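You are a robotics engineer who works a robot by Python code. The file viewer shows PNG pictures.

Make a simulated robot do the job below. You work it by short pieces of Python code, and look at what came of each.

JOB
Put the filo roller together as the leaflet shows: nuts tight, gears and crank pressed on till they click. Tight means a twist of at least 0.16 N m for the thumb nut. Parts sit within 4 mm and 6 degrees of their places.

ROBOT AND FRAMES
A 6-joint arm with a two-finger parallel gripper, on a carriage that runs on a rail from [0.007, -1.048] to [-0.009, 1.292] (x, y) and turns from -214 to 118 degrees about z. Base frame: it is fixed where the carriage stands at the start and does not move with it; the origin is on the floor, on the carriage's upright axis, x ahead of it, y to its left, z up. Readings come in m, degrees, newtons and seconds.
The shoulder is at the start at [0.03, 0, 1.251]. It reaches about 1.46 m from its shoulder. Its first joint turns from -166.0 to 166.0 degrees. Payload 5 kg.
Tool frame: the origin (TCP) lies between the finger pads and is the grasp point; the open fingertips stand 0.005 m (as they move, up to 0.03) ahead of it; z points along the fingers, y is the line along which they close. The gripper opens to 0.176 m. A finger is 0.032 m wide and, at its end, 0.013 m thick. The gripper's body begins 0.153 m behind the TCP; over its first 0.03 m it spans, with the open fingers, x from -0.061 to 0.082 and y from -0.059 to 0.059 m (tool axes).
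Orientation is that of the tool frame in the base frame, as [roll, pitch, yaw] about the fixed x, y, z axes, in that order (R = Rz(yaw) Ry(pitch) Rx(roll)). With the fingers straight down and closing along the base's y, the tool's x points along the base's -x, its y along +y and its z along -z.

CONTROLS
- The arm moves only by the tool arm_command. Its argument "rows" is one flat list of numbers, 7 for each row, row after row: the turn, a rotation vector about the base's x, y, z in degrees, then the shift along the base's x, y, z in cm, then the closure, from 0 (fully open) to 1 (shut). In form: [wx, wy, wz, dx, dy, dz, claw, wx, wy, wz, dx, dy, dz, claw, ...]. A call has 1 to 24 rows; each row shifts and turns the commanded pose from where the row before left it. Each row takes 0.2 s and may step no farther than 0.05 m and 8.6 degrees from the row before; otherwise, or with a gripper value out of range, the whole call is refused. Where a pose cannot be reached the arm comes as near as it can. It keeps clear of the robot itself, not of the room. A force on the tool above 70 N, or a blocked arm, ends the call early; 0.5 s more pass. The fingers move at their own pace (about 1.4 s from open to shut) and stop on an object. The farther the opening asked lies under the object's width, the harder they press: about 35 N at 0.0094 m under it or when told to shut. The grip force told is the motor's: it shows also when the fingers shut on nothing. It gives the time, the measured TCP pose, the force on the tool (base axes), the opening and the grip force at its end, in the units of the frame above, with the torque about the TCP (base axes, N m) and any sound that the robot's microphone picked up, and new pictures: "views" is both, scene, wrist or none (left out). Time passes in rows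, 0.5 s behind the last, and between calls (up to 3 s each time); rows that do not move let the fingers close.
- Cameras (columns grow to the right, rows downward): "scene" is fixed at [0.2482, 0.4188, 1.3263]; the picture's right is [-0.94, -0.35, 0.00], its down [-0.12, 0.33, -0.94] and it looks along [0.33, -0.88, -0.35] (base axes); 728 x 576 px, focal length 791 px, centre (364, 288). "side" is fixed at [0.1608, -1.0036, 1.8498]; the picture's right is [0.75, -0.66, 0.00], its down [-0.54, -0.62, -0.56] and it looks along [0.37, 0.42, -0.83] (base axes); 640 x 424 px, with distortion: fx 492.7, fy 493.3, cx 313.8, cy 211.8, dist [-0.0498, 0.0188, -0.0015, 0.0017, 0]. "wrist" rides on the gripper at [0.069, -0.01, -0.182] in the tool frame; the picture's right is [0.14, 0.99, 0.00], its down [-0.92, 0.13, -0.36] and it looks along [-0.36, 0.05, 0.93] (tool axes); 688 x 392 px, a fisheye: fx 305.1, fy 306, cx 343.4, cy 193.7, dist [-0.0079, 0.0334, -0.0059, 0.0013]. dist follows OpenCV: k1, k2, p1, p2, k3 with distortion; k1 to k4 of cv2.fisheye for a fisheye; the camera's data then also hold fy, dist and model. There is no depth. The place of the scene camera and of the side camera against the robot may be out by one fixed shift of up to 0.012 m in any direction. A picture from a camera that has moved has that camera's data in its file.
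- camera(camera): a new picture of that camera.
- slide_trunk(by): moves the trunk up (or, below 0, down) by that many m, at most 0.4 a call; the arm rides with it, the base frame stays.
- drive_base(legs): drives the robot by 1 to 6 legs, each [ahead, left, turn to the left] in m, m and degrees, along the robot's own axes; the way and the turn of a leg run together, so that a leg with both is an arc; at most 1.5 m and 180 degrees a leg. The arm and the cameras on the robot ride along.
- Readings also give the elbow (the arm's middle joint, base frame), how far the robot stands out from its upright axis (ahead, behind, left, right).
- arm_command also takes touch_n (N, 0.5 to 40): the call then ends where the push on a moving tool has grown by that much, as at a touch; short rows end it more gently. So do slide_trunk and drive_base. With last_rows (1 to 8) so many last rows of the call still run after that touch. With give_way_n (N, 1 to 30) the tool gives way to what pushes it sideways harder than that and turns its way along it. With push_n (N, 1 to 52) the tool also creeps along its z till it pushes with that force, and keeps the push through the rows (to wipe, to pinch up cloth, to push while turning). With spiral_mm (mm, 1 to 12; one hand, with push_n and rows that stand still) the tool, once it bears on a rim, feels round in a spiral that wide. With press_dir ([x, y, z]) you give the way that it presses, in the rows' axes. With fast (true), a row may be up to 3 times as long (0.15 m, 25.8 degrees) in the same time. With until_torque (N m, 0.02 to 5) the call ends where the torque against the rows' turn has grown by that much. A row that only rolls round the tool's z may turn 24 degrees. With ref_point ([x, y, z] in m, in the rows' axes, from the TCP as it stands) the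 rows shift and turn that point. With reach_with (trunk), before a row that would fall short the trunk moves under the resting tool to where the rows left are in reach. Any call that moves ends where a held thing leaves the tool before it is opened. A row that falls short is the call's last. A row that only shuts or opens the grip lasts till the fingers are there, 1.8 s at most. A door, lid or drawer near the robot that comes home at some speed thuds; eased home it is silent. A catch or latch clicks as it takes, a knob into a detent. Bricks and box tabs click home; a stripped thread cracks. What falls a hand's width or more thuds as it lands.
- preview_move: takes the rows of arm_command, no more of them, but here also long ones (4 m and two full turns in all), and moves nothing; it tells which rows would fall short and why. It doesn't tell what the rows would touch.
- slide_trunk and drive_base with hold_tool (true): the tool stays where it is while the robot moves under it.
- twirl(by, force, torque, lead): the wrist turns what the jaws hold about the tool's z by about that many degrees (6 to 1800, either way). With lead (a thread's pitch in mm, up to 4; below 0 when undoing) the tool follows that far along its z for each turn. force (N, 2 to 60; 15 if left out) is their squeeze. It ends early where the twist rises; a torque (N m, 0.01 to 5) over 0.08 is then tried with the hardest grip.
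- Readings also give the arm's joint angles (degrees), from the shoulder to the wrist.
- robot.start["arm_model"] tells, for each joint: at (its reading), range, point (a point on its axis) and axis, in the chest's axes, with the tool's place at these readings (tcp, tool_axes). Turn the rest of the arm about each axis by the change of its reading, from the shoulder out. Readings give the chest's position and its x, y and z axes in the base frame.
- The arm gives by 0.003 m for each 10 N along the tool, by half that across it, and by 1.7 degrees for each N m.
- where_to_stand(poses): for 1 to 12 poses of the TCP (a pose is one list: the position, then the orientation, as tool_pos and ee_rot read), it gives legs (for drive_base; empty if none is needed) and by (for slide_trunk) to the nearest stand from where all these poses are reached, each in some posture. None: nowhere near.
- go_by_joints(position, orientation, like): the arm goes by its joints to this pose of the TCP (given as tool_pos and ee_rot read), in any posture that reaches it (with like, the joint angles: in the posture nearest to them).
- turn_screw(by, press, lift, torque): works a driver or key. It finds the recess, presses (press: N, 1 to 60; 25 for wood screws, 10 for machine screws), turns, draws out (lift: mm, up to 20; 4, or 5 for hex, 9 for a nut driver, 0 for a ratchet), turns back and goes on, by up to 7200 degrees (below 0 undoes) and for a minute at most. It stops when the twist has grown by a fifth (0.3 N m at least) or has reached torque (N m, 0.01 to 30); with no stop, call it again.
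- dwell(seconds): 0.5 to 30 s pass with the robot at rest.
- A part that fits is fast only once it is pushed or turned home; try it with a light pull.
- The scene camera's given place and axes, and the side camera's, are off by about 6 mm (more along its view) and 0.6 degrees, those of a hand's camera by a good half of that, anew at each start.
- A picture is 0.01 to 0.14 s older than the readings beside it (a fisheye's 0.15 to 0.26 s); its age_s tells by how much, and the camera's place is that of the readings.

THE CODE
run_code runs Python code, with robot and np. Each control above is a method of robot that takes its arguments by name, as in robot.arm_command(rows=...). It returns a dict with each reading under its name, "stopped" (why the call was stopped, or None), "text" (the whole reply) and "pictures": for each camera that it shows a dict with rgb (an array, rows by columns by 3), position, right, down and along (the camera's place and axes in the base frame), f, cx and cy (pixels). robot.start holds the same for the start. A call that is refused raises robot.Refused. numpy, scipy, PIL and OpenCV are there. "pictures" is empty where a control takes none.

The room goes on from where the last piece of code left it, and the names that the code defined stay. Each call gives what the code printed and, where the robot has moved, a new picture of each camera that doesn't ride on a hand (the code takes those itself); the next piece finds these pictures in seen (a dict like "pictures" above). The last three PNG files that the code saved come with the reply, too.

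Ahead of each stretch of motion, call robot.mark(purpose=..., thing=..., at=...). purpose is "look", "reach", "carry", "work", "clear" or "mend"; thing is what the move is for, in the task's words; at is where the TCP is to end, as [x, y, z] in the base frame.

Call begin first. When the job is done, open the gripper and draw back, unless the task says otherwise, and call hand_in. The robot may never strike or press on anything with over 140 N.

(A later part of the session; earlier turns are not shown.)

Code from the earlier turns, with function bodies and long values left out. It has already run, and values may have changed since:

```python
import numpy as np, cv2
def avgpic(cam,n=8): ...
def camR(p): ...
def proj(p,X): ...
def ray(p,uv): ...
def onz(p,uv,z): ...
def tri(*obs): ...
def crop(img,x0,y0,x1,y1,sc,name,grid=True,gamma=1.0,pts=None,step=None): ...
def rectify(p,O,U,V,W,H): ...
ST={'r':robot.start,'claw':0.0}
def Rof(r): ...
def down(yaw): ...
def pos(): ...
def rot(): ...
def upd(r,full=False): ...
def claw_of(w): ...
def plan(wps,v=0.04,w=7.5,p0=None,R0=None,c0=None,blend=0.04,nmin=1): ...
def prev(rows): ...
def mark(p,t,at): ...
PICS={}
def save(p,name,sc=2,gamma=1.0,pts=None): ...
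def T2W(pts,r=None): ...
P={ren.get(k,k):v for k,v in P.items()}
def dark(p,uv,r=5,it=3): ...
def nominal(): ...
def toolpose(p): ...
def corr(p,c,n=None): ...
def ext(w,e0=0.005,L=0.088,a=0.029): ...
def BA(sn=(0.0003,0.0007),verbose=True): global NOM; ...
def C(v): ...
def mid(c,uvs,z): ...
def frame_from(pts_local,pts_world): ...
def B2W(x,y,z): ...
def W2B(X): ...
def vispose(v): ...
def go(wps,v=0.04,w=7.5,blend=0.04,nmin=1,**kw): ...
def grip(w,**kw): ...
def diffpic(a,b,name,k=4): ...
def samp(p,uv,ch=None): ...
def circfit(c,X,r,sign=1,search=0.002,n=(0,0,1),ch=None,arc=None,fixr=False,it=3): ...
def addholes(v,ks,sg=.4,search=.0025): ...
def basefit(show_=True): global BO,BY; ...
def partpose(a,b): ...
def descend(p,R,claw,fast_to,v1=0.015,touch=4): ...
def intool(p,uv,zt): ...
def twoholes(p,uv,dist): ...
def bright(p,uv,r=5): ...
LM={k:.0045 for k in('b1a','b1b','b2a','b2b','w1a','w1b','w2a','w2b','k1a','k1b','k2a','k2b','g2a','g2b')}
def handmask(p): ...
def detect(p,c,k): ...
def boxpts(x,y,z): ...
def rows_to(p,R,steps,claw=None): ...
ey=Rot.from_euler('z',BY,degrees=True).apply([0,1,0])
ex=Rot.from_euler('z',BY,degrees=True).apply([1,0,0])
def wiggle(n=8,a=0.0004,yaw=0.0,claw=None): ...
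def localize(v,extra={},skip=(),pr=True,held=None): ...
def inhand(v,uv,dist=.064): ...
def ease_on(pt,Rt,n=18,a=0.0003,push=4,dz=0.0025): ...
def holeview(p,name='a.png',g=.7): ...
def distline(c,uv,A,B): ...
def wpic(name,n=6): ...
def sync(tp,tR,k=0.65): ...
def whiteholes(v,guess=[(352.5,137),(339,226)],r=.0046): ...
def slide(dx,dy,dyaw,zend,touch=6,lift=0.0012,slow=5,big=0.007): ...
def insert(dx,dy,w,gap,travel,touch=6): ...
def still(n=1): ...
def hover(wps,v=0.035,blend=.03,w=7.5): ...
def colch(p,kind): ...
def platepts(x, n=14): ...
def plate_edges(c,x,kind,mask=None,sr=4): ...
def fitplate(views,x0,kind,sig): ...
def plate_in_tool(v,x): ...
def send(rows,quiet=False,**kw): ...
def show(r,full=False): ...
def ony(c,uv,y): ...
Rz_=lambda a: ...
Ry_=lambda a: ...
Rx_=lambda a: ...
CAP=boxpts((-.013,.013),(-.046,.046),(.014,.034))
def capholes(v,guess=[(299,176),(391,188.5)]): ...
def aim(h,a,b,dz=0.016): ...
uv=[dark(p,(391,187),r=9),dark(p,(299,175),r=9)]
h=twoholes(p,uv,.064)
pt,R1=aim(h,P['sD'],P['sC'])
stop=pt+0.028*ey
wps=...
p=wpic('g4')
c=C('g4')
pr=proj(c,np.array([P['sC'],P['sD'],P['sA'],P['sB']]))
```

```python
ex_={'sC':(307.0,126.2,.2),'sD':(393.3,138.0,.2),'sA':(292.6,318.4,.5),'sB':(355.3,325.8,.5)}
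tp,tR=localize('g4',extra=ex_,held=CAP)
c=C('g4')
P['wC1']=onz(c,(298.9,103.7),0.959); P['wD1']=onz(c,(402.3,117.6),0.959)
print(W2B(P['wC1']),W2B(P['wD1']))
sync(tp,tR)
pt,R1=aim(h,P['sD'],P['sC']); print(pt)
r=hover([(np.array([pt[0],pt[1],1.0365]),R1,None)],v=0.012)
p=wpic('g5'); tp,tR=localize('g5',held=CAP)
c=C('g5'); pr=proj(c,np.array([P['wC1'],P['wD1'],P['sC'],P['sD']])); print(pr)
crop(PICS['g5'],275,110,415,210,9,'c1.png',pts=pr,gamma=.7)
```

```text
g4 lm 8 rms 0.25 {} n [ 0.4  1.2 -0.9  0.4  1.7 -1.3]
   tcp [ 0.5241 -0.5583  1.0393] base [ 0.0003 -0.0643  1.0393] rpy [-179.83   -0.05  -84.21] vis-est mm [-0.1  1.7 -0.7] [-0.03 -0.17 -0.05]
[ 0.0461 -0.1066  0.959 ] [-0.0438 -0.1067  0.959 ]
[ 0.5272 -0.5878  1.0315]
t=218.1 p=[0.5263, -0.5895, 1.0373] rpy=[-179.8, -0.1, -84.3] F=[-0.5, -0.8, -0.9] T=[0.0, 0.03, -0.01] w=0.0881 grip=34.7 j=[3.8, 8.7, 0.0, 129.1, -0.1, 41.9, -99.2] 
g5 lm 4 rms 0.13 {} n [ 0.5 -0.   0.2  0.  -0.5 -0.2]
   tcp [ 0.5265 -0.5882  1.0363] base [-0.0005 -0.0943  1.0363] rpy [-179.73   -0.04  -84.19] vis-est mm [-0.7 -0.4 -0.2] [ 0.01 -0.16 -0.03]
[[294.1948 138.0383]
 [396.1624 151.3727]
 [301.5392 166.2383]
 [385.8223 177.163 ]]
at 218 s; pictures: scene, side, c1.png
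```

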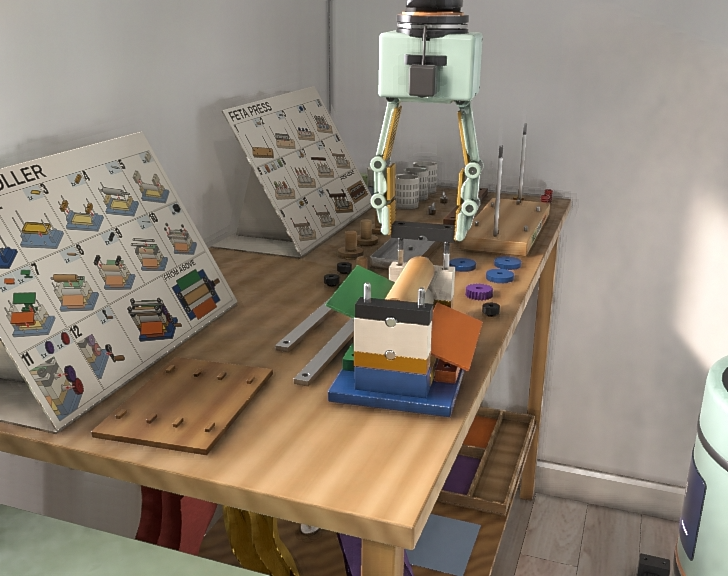

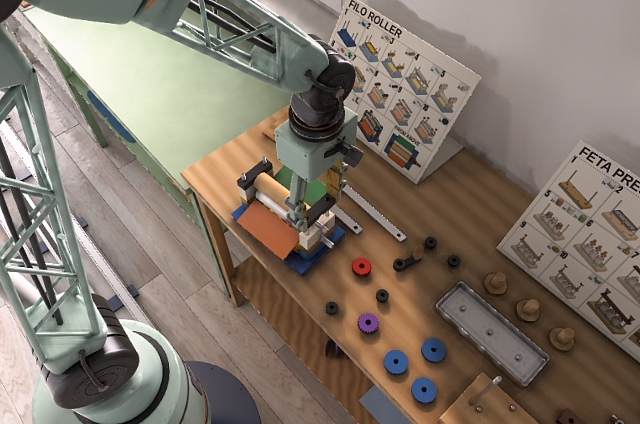

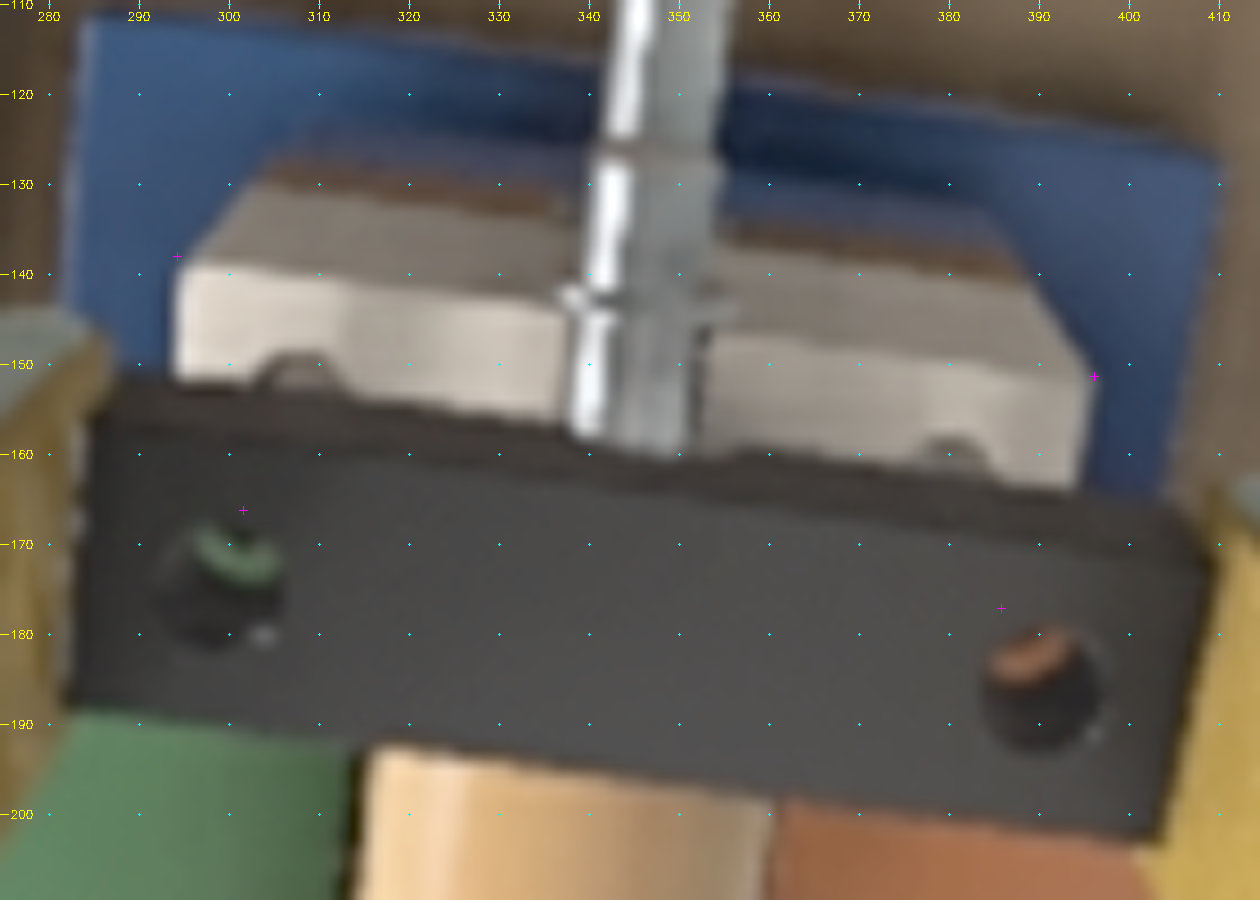

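```python
tp,tR=localize('g5',extra={'wC1':(294.3,138.3,.25),'wD1':(396.2,151.5,.25)},held=CAP)
hb=tp+tR.apply(h+[0,0,.016]); e=np.array([P['sD'],P['sC']])-hb; eb=np.c_[e@ex,e@ey,e[:,2]]; print(eb*1000)
dyaw=np.degrees((eb[1,1]-eb[0,1])/.064); print(dyaw)
mark('carry','black cap',[pt[0],pt[1],0.993])
r=insert(eb[:,0].mean(),eb[:,1].mean(),(0,0,dyaw*.7),-eb[:,2].mean(),0.0413)
p=wpic('g6'); save(p,'g6.png',gamma=.8)
```

```text
g5 lm 6 rms 0.12 {} n [ 0.6 -0.2  0.1  0.3 -0.3 -0.3]
   tcp [ 0.5266 -0.5884  1.0363] base [-0.0004 -0.0944  1.0363] rpy [-179.74   -0.03  -84.19] vis-est mm [-0.6 -0.5 -0.2] [ 0.02 -0.15 -0.04]
[[ 0.5437  0.4467 -4.6512]
 [ 0.5443  0.4884 -4.9372]]
0.037364966071870925
t=221.4 p=[0.5268, -0.5887, 1.0174] rpy=[-179.8, 0.0, -84.3] F=[0.4, -0.3, 1.0] T=[0.01, -0.03, -0.01] w=0.0881 grip=34.5 j=[3.9, 10.1, 0.0, 130.3, 0.0, 39.4, -99.3] STOP
   > stopped in row 14: the force on the tool changed by as much as was asked; the commanded pose now lies on the row's line, as far along as the tool got
at 221 s; pictures: scene, side, g6.png
```

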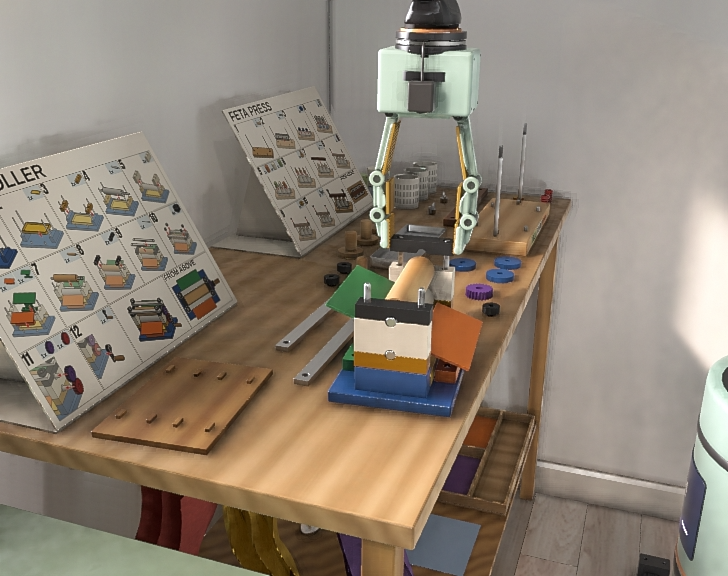

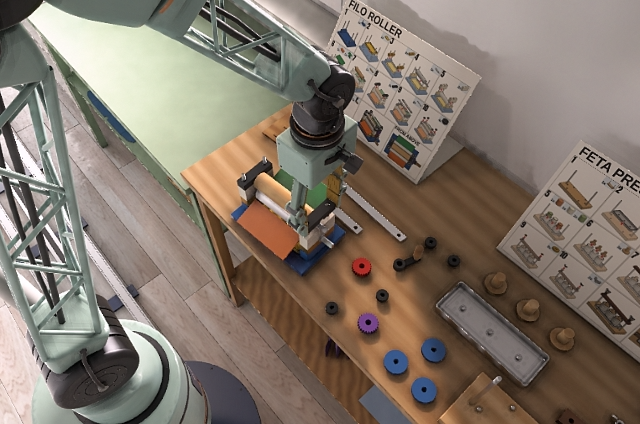

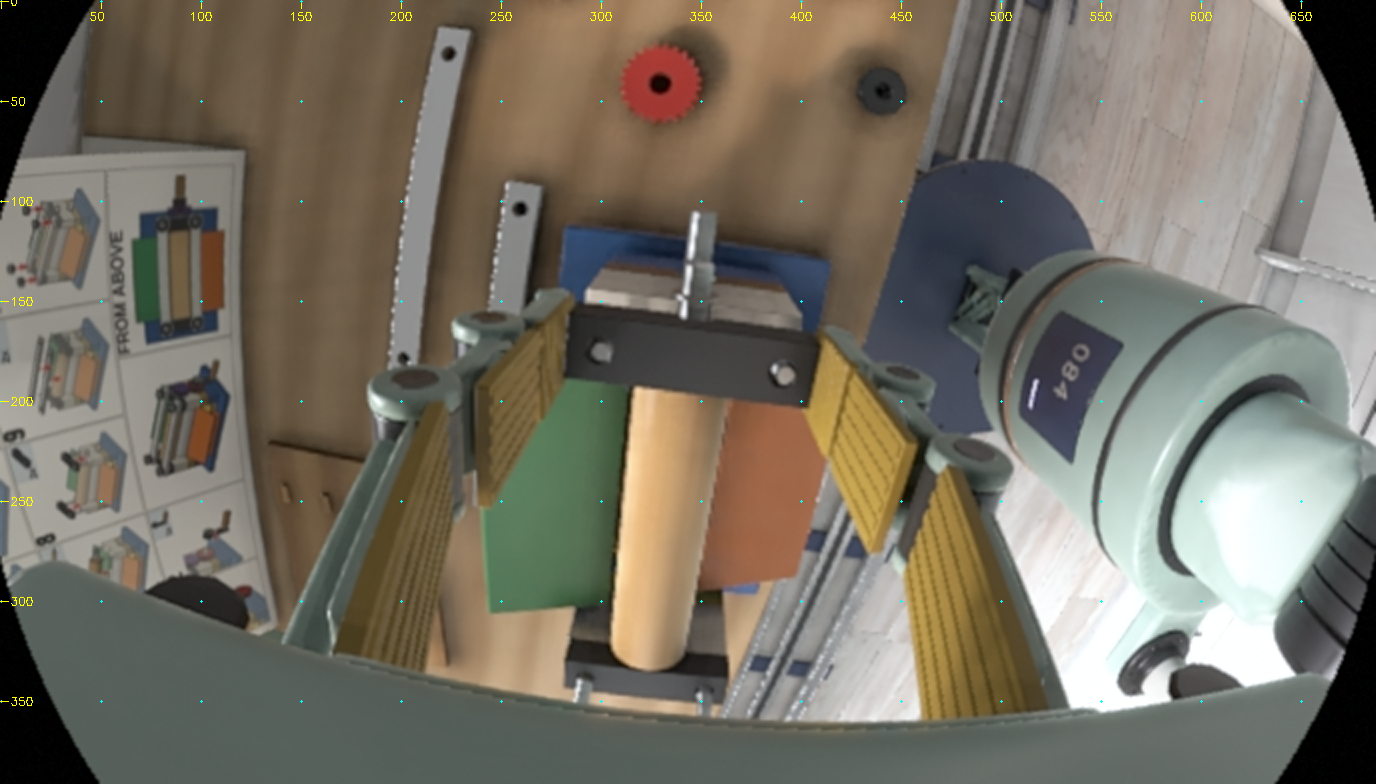

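```python
crop(PICS['g6'],285,155,410,205,11,'c1.png',gamma=.6,pts=uv)
```

```text
at 221 s; pictures: c1.png
```

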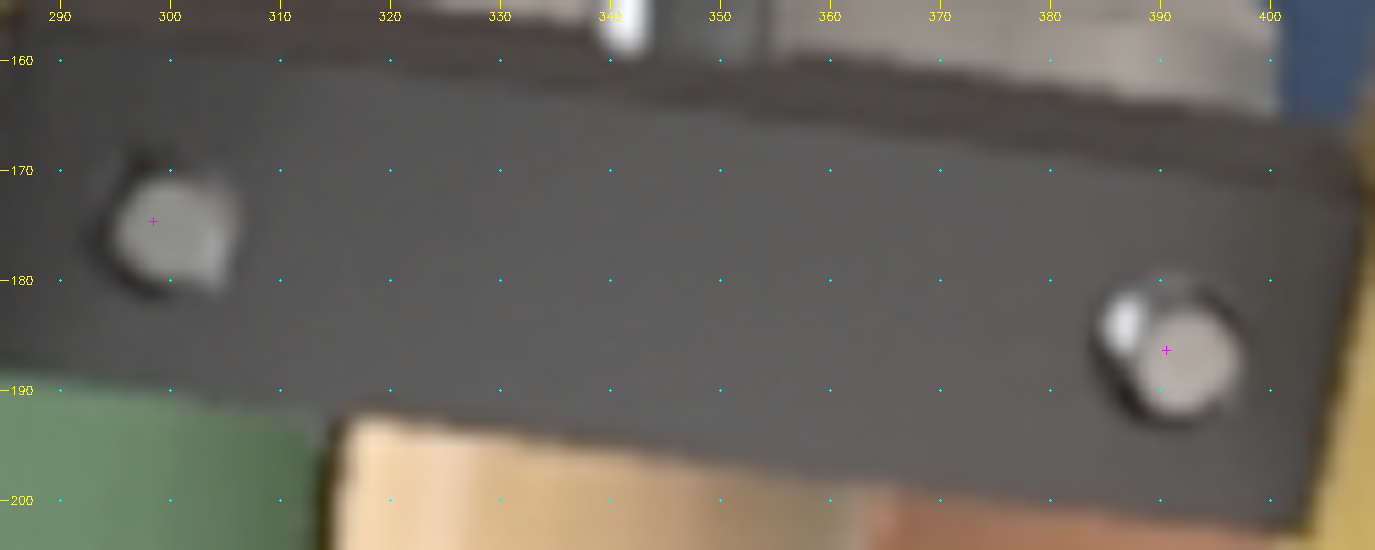

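```python
s=intool(PICS['g6'],[(392.3,187.4),(299.5,175.5)],0.0155); d=rot().apply(s-h); d=np.c_[d@ex,d@ey]; print(d*1000)
mark('mend','black cap',[pt[0],pt[1],0.993])
r=slide(d[:,0].mean()*.85,d[:,1].mean()*.7,0,0.987)
p=wpic('g7'); save(p,'g7.png',gamma=.8)
```

```text
[[-1.429   0.6699]
 [-0.765   0.6371]]
t=224.3 p=[0.5253, -0.5891, 0.9952] rpy=[-179.8, 0.0, -84.3] F=[1.2, 0.0, 1.1] T=[-0.01, -0.04, 0.0] w=0.0881 grip=34.6 j=[3.9, 11.8, 0.0, 131.8, 0.0, 36.3, -99.3] STOP
   > stopped in row 12: the force on the tool changed by as much as was asked; the commanded pose now lies on the row's line, as far along as the tool got
at 224 s; pictures: scene, side, g7.png
```

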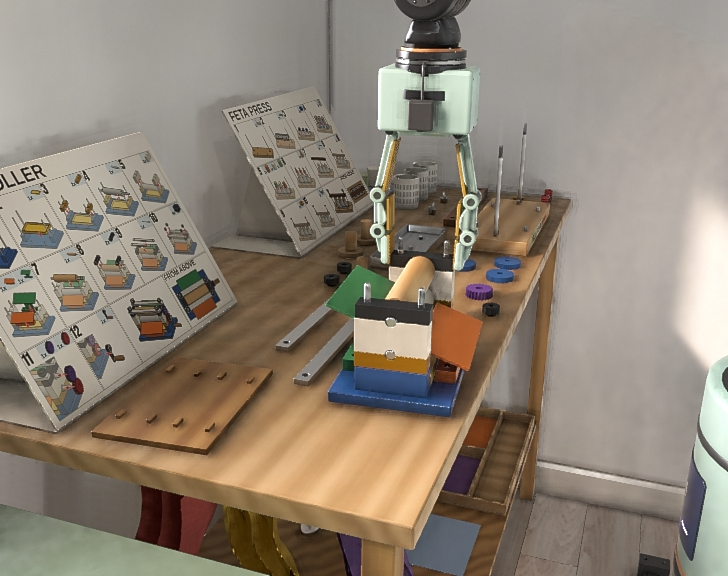

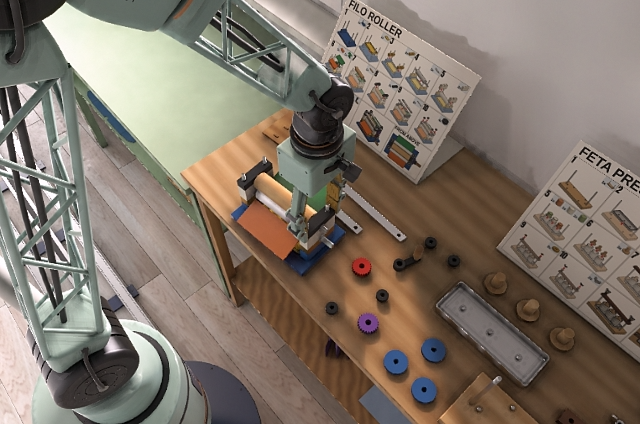

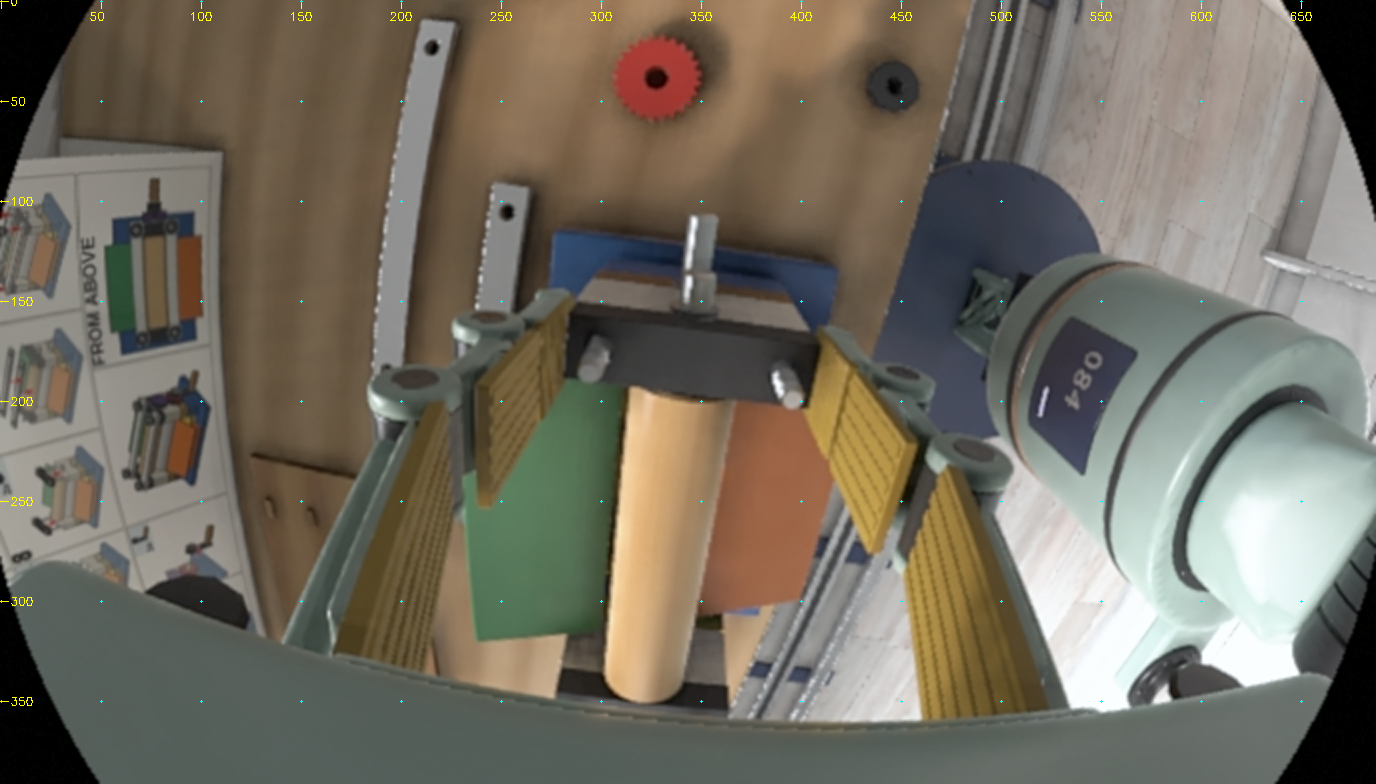

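```python
tp,tR=localize('g7',held=CAP)
crop(PICS['g7'],275,120,420,215,9,'c1.png',gamma=.6,pts=proj(C('g7'),np.array([P['sC'],P['sD'],P['wC1'],P['wD1']])))
s=avgpic('side',8); crop(s,280,185,360,265,12,'c2.png')
print(tp+tR.apply(h))
```

```text
g7 lm 4 rms 0.21 {} n [-0.  -0.  -0.1 -0.1 -0.1 -0.4]
   tcp [ 0.5269 -0.5886  0.9951] base [-0.0001 -0.0948  0.9951] rpy [-179.73    0.08  -84.2 ] vis-est mm [ 1.6  0.5 -0.1] [ 0.09 -0.07  0.1 ]
[[ 0.4957 -0.5928  0.9797]
 [ 0.5593 -0.586   0.9801]]
at 224 s; pictures: c1.png, c2.png
```

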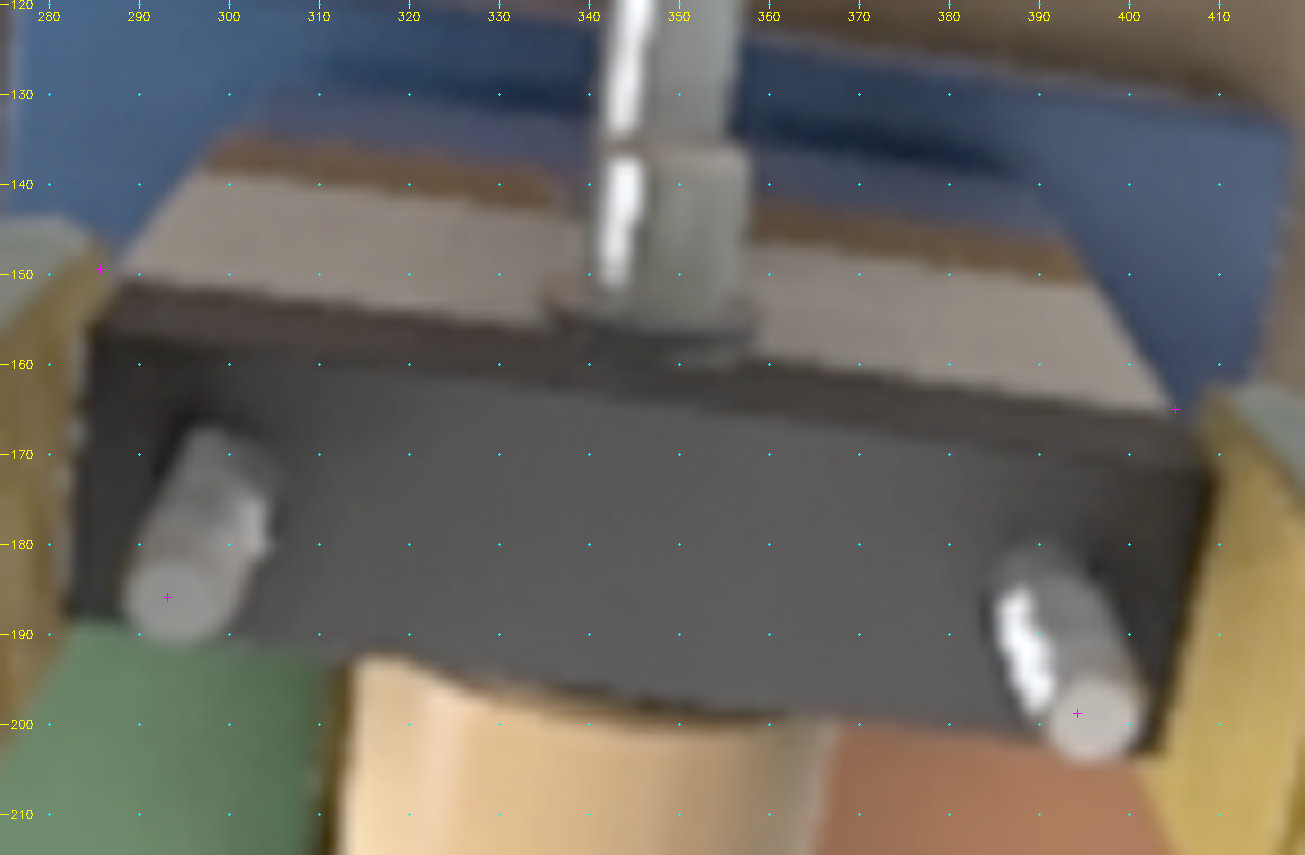

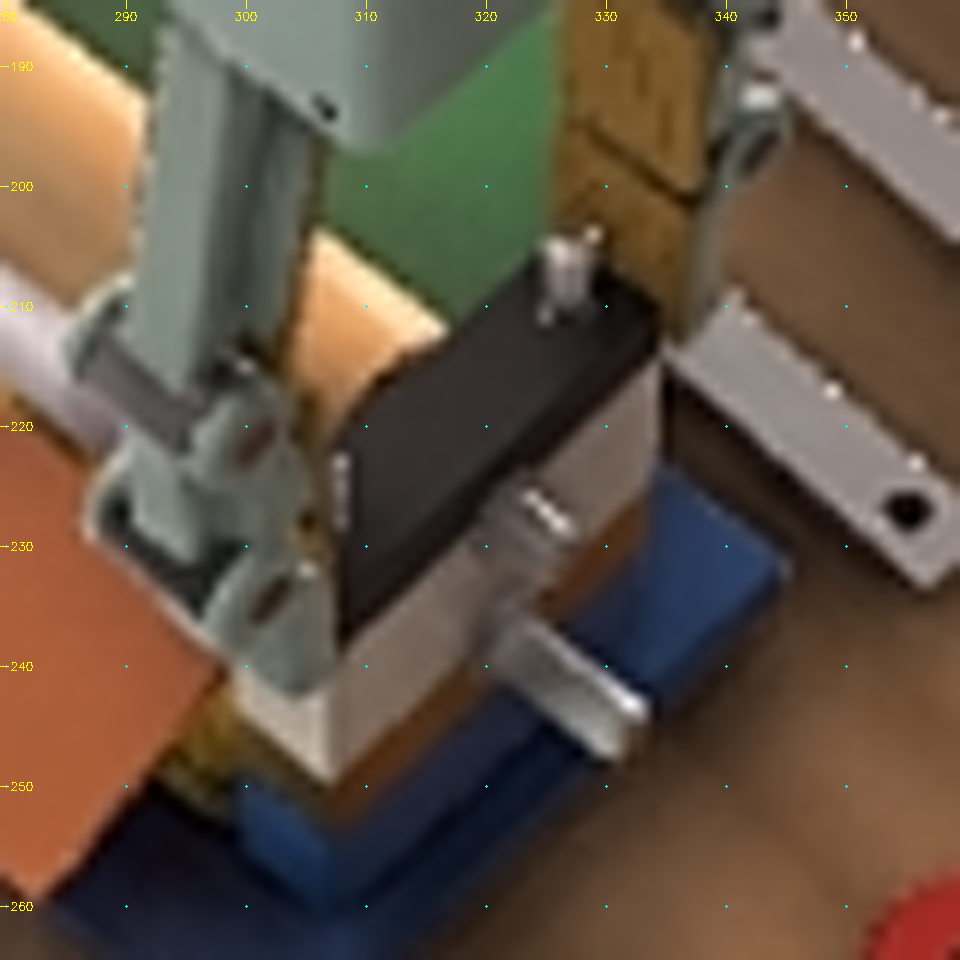

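```python
print('studs in tool',twoholes(PICS['g7'],[(395.5,199.5),(293.8,186.4)],.064))
c=C('g4')
print(ony(c,[(285.0,295.5),(366.5,304.0)],0.083),ony(c,[(284.5,311),(363.5,319.5)],0.107))
c=C('g7')
print(ony(c,[(284.5,156.0),(409.5,172.0),(287.5,150.3),(405,165.5)],-0.107))
# first cap in g3
localize('g3',held=CAP)
c=C('g3'); print(proj(c,np.array([P['sA'],P['sB']])))
crop(PICS['g3'],440,70,688,200,5,'c1.png',gamma=.7,pts=proj(c,np.array([P['sA'],P['sB']]+[B2W(x,y,z) for x in(.0447,-.0433) for y in(.083,.107) for z in(.959,.976)])))
```

```text
studs in tool [[ 0.0003  0.0318 -0.0065]
 [ 0.0001 -0.0322 -0.0065]]
[[ 0.0437  0.083   0.9795]
 [-0.0422  0.083   0.9783]] [[ 0.0439  0.107   0.9785]
 [-0.0431  0.107   0.9779]]
[[ 0.0433 -0.107   0.9783]
 [-0.0435 -0.107   0.9774]
 [ 0.0441 -0.107   0.9623]
 [-0.0432 -0.107   0.9616]]
g3 lm 1 rms 0.04 {} n [-0.8 -0.1 -0.1 -0.   0.4 -0. ]
   tcp [ 0.5973 -0.3332  0.883 ] base [0.0972 0.1517 0.883 ] rpy [-179.82   -0.33  -90.08] vis-est mm [  72.   255.9 -112.2] [-0.33  0.01 -5.78]
[[588.2764 152.9783]
 [692.0589 169.0952]]
at 224 s; pictures: c1.png
```

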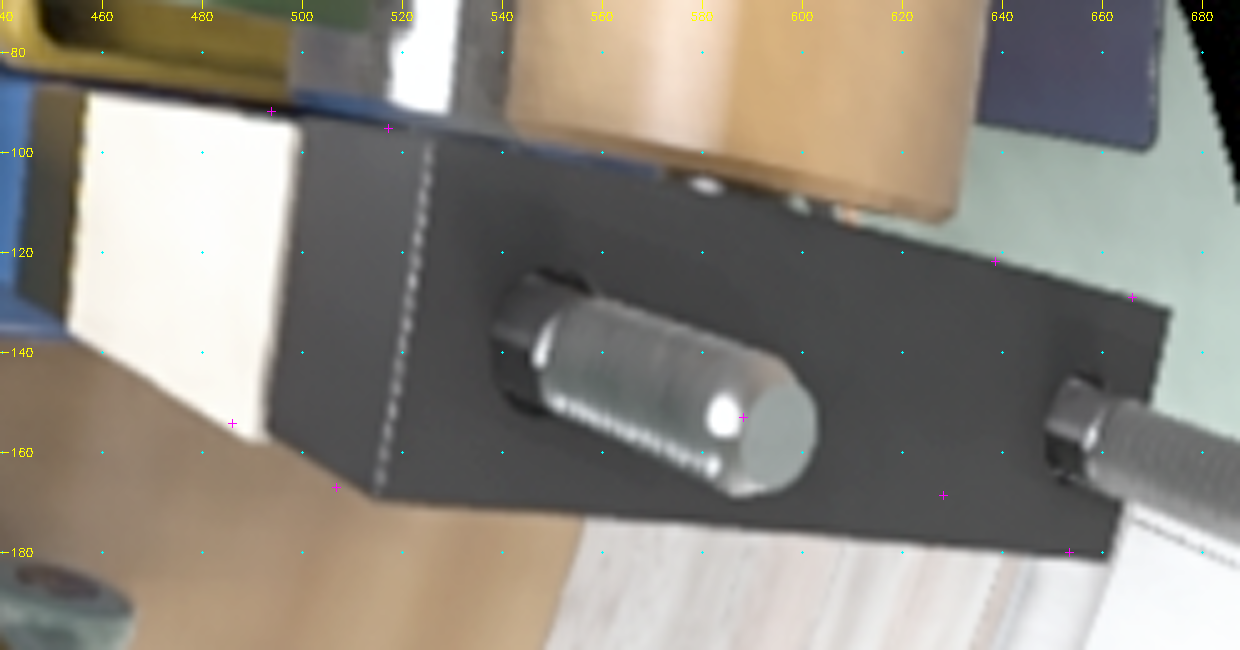

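```python
c=C('g7')
print('bar width',np.linalg.norm(onz(c,(247.0,92),.8564)-onz(c,(264.6,93.5),.8564)))
c=C('g4'); print('green corners',W2B(onz(c,[(247.8,135.5),(247.5,272)],.957)))
g=(P['b2a']+P['b2b'])/2; d=P['b2a']-P['b2b']; gy=np.degrees(np.arctan2(d[1],d[0]))+180; print(g,gy)
sync(*vispose('g7'))
mark('clear','black cap',[0.527,-0.589,1.042])
grip(0.100,quiet=True)
mark('reach','tie bar',[g[0],g[1],0.879])
p0=ST['p']
r=hover([(np.array([p0[0],p0[1],1.044]),None,None),(np.array([0.61,-0.591,1.04]),None,claw_of(.055)),(np.array([g[0],g[1],0.985]),down(gy),claw_of(.032)),(np.array([g[0],g[1],0.900]),None,None)],v=0.035,blend=.022)
p=wpic('h1'); tp,tR=localize('h1'); save(p,'h1.png',gamma=.8,pts=proj(C('h1'),np.array([P[k] for k in LM])))
```

```text
bar width 0.01984219052833984
green corners [[ 0.0906 -0.0734  0.957 ]
 [ 0.0903  0.0773  0.957 ]]
[ 0.6954 -0.594   0.8565] 269.56382901345705
t=227.8 p=[0.6948, -0.5928, 0.9007] rpy=[180.0, -0.2, -90.3] F=[0.3, 0.5, 0.0] T=[-0.03, -0.03, 0.01] w=0.0318 grip=0.1 j=[3.2, 29.5, 0.0, 116.1, -0.5, 34.5, -92.1] 
h1 lm 6 rms 0.31 {} n [-0.9 -0.1  0.6  0.  -0.1  0.2]
   tcp [ 0.6953 -0.5928  0.9006] base [ 0.1668 -0.1169  0.9006] rpy [179.97  -0.17 -90.32] vis-est mm [-0.1  1.2  0.6] [-0.17  0.03  0.11]
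at 228 s; pictures: scene, side, h1.png
```

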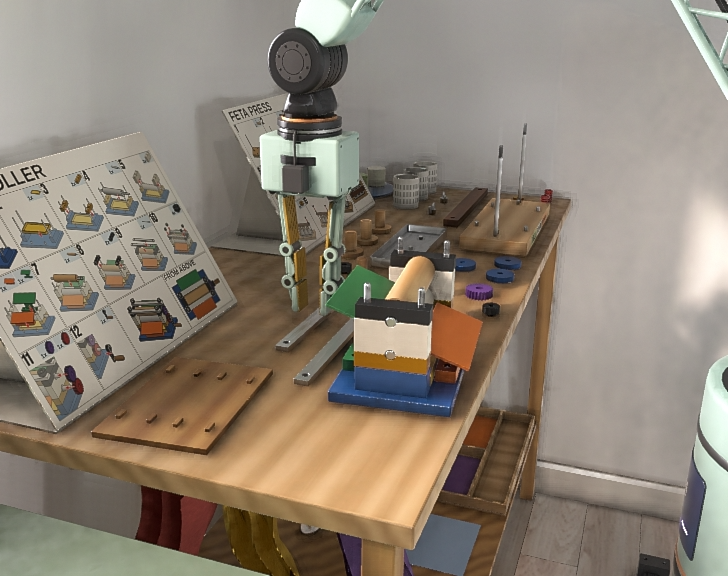

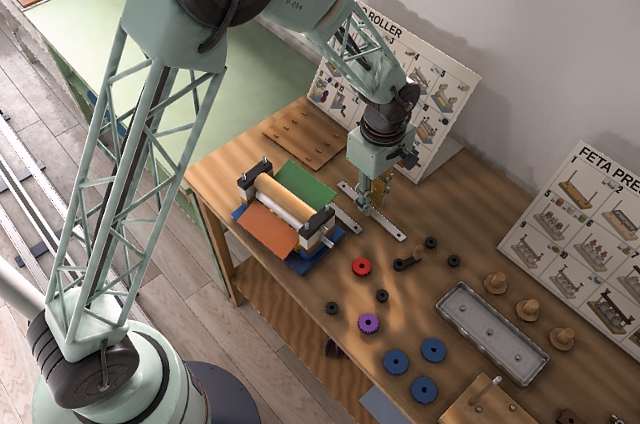

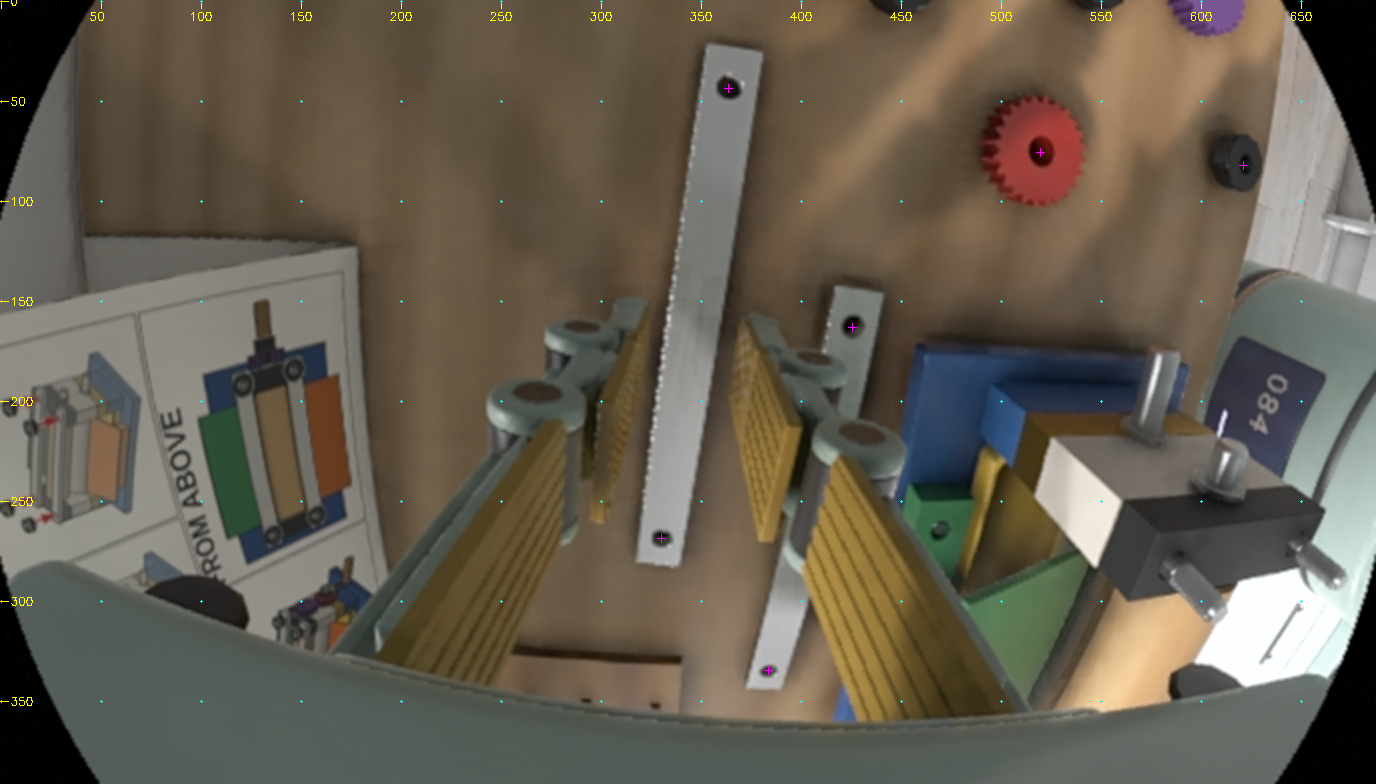

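```python
sync(tp,tR)
r=send(rows_to([g[0],g[1],0.8795],down(gy),[.005,.006,.004,.003,.002,.0015]),touch_n=3)
wpic('h2',3)
r=grip(0.008)
p=wpic('h3'); crop(p,280,0,420,320,4,'c1.png',gamma=.8)
crop(PICS['h1'],540,160,680,320,7,'c2.png',gamma=.8)
```

```text
t=229.8 p=[0.6942, -0.5937, 0.88] rpy=[180.0, -0.2, -90.3] F=[0.5, 0.8, -0.8] T=[-0.01, 0.03, 0.01] w=0.0318 grip=0.1 j=[3.3, 31.0, 0.0, 116.8, -0.5, 32.2, -92.2] STOP
   > stopped in row 6: the force on the tool changed by as much as was asked; the commanded pose now lies on the row's line, as far along as the tool got
t=230.6 p=[0.6942, -0.5936, 0.88] rpy=[180.0, -0.2, -90.3] F=[0.3, -0.7, 0.4] T=[0.02, -0.03, 0.01] w=0.0198 grip=34.4 j=[3.3, 31.0, 0.0, 116.8, -0.5, 32.2, -92.3] 
   > mean force: [-0.08, 0.18, -0.03]
at 231 s; pictures: scene, side, c1.png, c2.png
```

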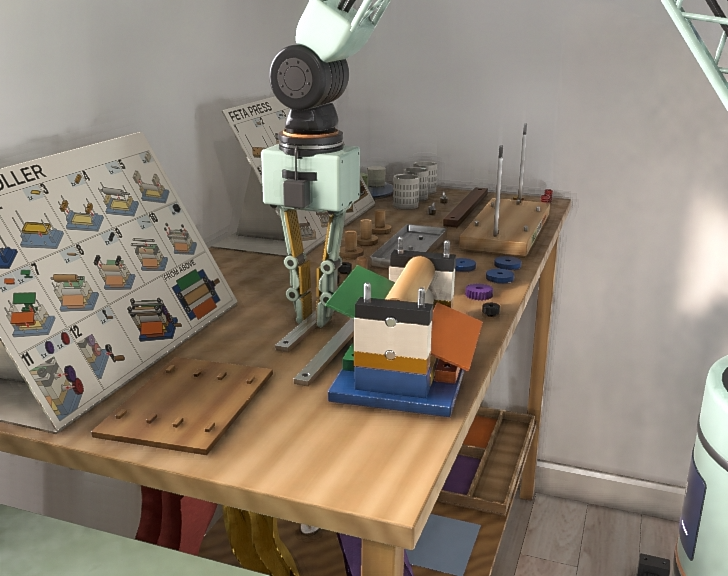

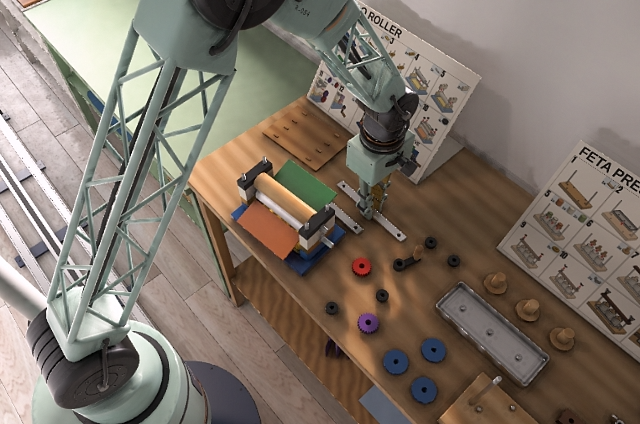

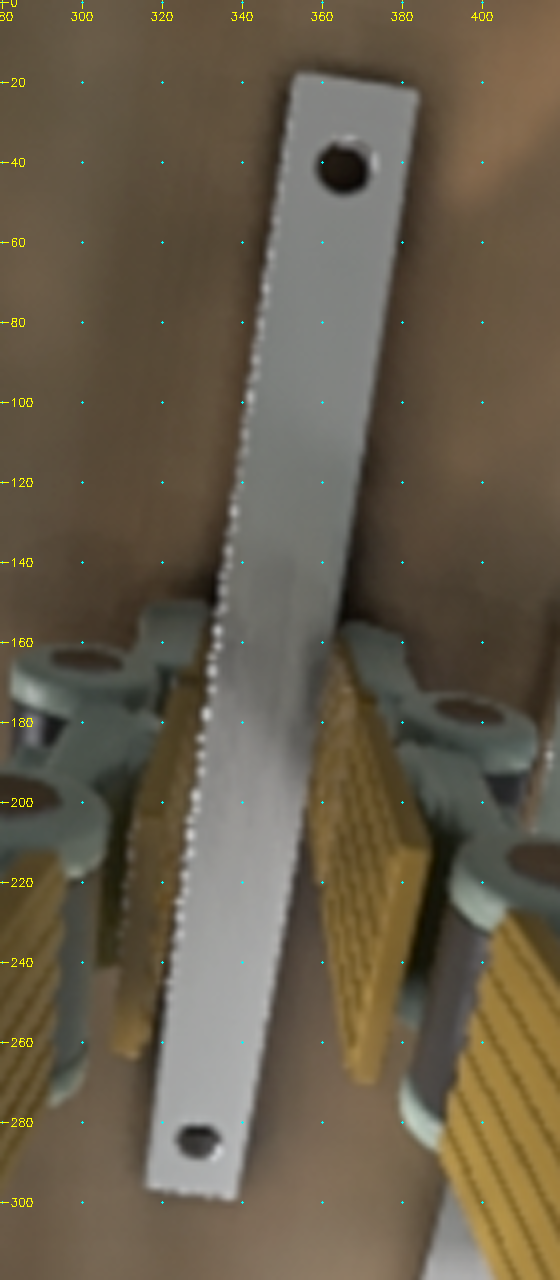

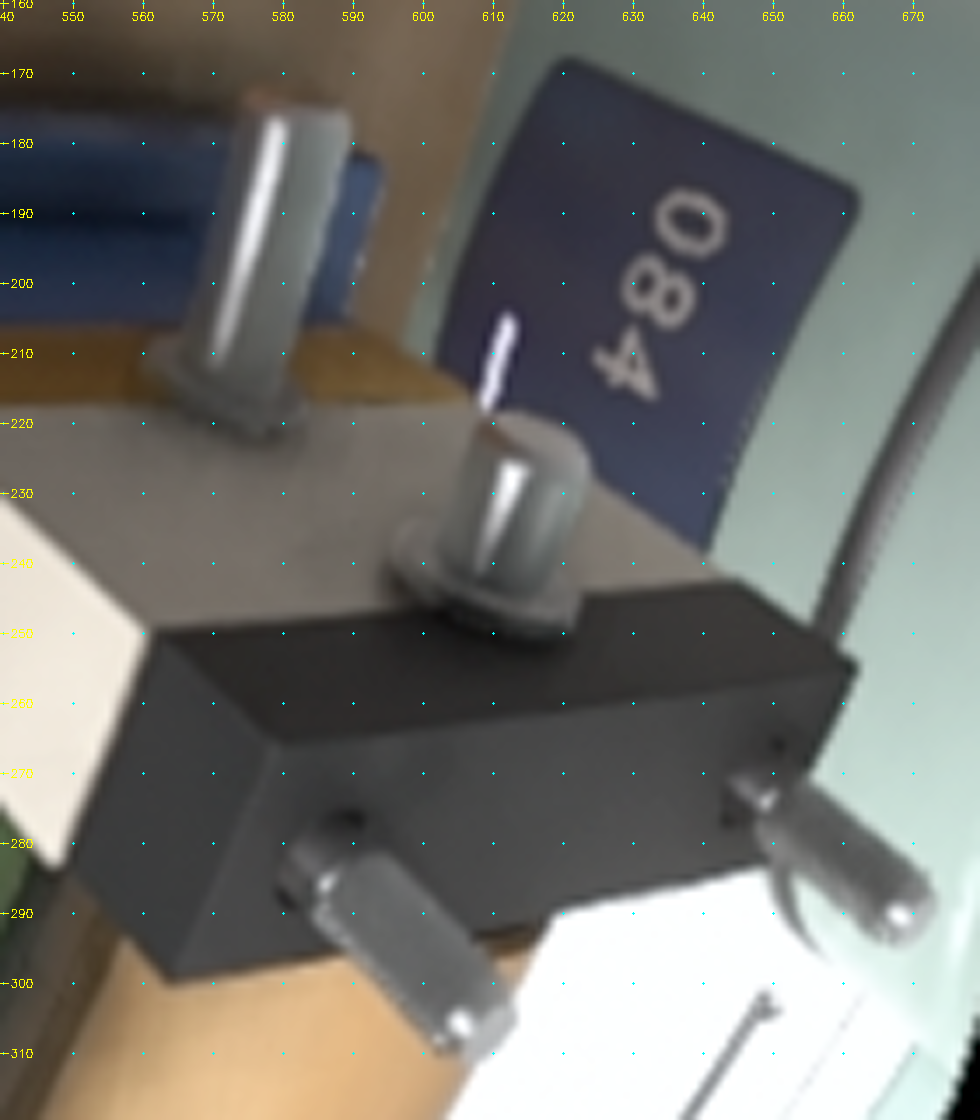

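```python
LM.pop('b2a');LM.pop('b2b')
p=PICS['h3']; uv=[dark(p,(365.6,41.2),r=10),dark(p,(329.3,284.9),r=7)]; print(uv)
h=twoholes(p,uv,.1896); print(h)
localize('h3',held=boxpts((-.11,.11),(-.011,.011),(.022,.03)))
ST['p']=vispose('h3')[0]; ST['R']=vispose('h3')[1]
pt,R1=aim(h,P['sD'],P['sB'],dz=.006); print(pt,R1.as_euler('xyz',degrees=True))
mark('carry','tie bar',[pt[0],pt[1],1.008])
stop=pt+0.018*ex; stop[2]=1.038
p0=ST['p']
r=hover([(np.array([p0[0]-.002,p0[1],1.0]),None,None),(np.array([0.64,-0.55,1.052]),None,None),(stop+0.03*ex+[0,0,.008],R1,None),(stop,R1,None)],v=0.035,blend=.035)
BAR=boxpts((-.11,.11),(-.011,.011),(.022,.03))
p=wpic('h4'); tp,tR=localize('h4',held=BAR); pr=proj(C('h4'),np.array([P[k] for k in('sA','sB','sC','sD')])); print(pr)
save(p,'h4.png',gamma=.8,pts=pr)
```

```text
[(np.float64(365.25249845704076), np.float64(42.06806701249786)), (np.float64(328.8730036558115), np.float64(284.6865499318249))]
[[ 0.0944 -0.0002  0.0223]
 [-0.0952 -0.0005  0.0223]]
h3 lm 4 rms 0.53 {'nutA': [-1.1, 0.2]} n [ 0.2  0.8 -0.5  0.6 -1.1  0.6]
   tcp [ 0.6951 -0.5941  0.8787] base [ 0.1665 -0.1181  0.8787] rpy [-179.97   -0.23  -90.3 ] vis-est mm [ 0.9 -0.4 -1.3] [-0.03 -0.03 -0.  ]
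[ 0.4855 -0.4981  1.0286] [-179.9703   -0.226   -83.7698]
t=233.5 p=[0.5021, -0.4983, 1.0392] rpy=[-179.9, -0.3, -83.9] F=[0.3, 0.3, -0.9] T=[0.03, 0.04, 0.0] w=0.0198 grip=34.8 j=[-7.2, 7.1, 0.0, 130.9, -0.3, 41.8, -88.3] 
h4 lm 1 rms 0.11 {} n [ 2.1  0.1  0.3  0.1 -1.4  0.2]
   tcp [ 0.5066 -0.497   1.0401] base [-0.0105 -0.0014  1.0401] rpy [-179.84   -0.17  -83.92] vis-est mm [ 3.3 -0.8  2.1] [ 0.07 -0.12 -0.15]
[[282.6371 267.4333]
 [353.3087 276.4498]
 [302.9805  39.1999]
 [392.5592  51.4435]]
at 234 s; pictures: scene, side, h4.png
```

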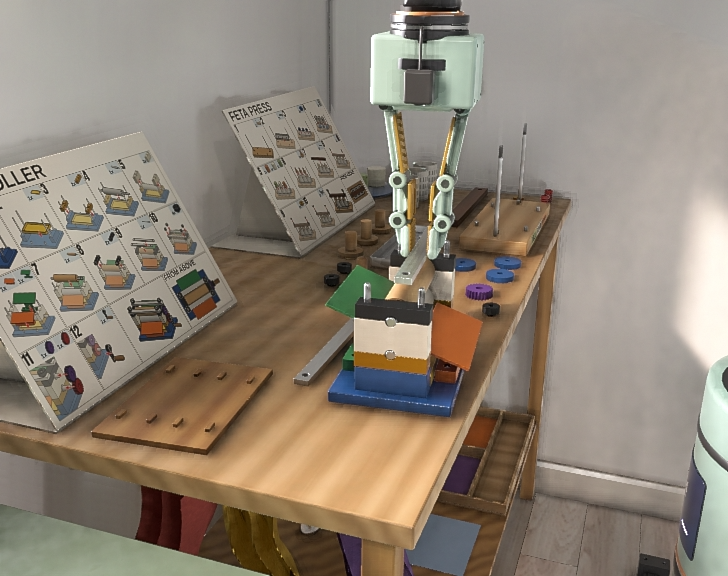

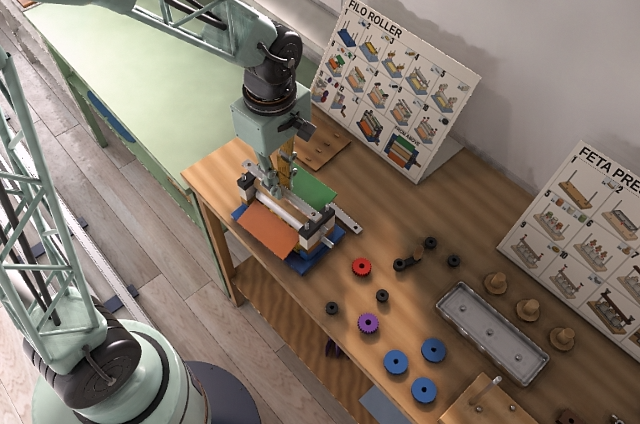

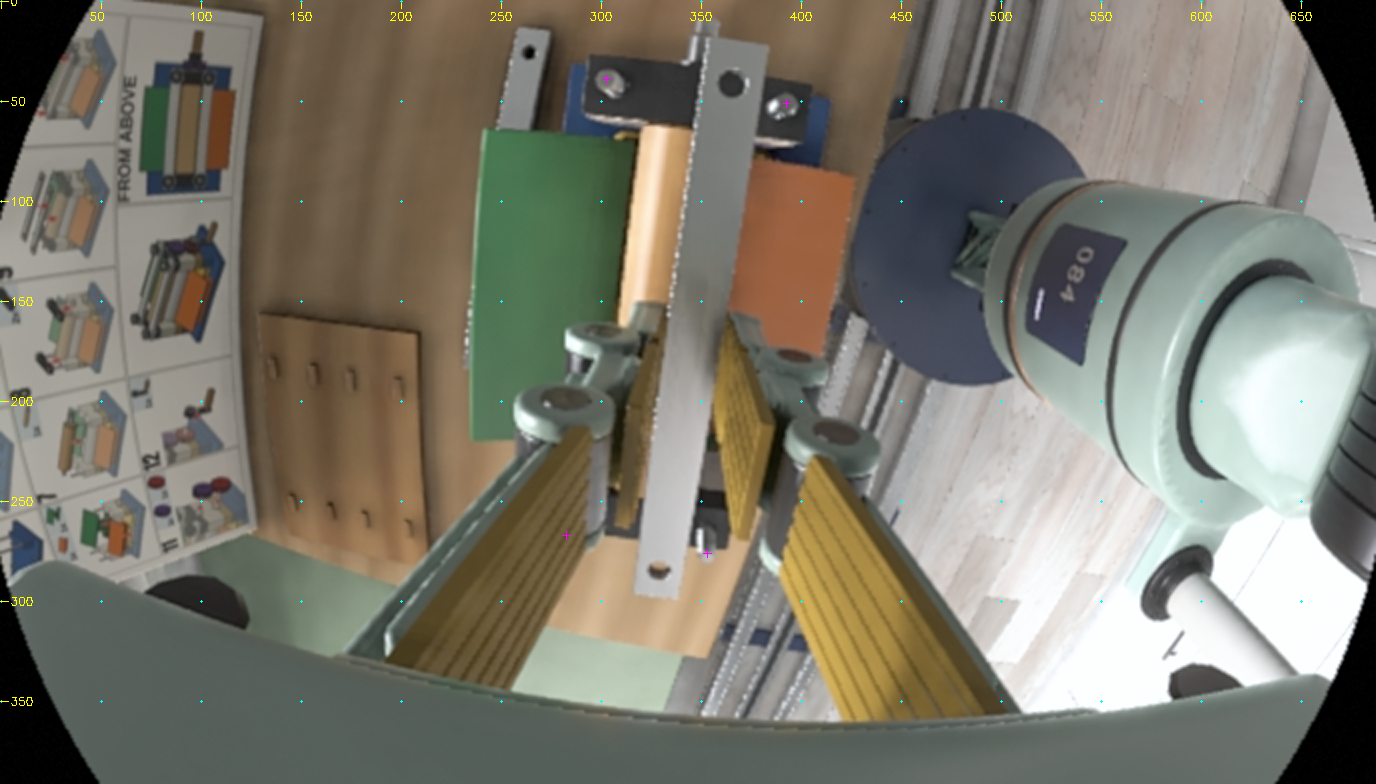

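```python
crop(PICS['h4'],288,22,412,76,11,'c1.png',gamma=.8,pts=[pr[2],pr[3],uv[0]])
crop(PICS['h4'],305,245,375,302,14,'c2.png',gamma=.8,pts=[pr[1],uv[1]])
```

```text
at 234 s; pictures: c1.png, c2.png
```

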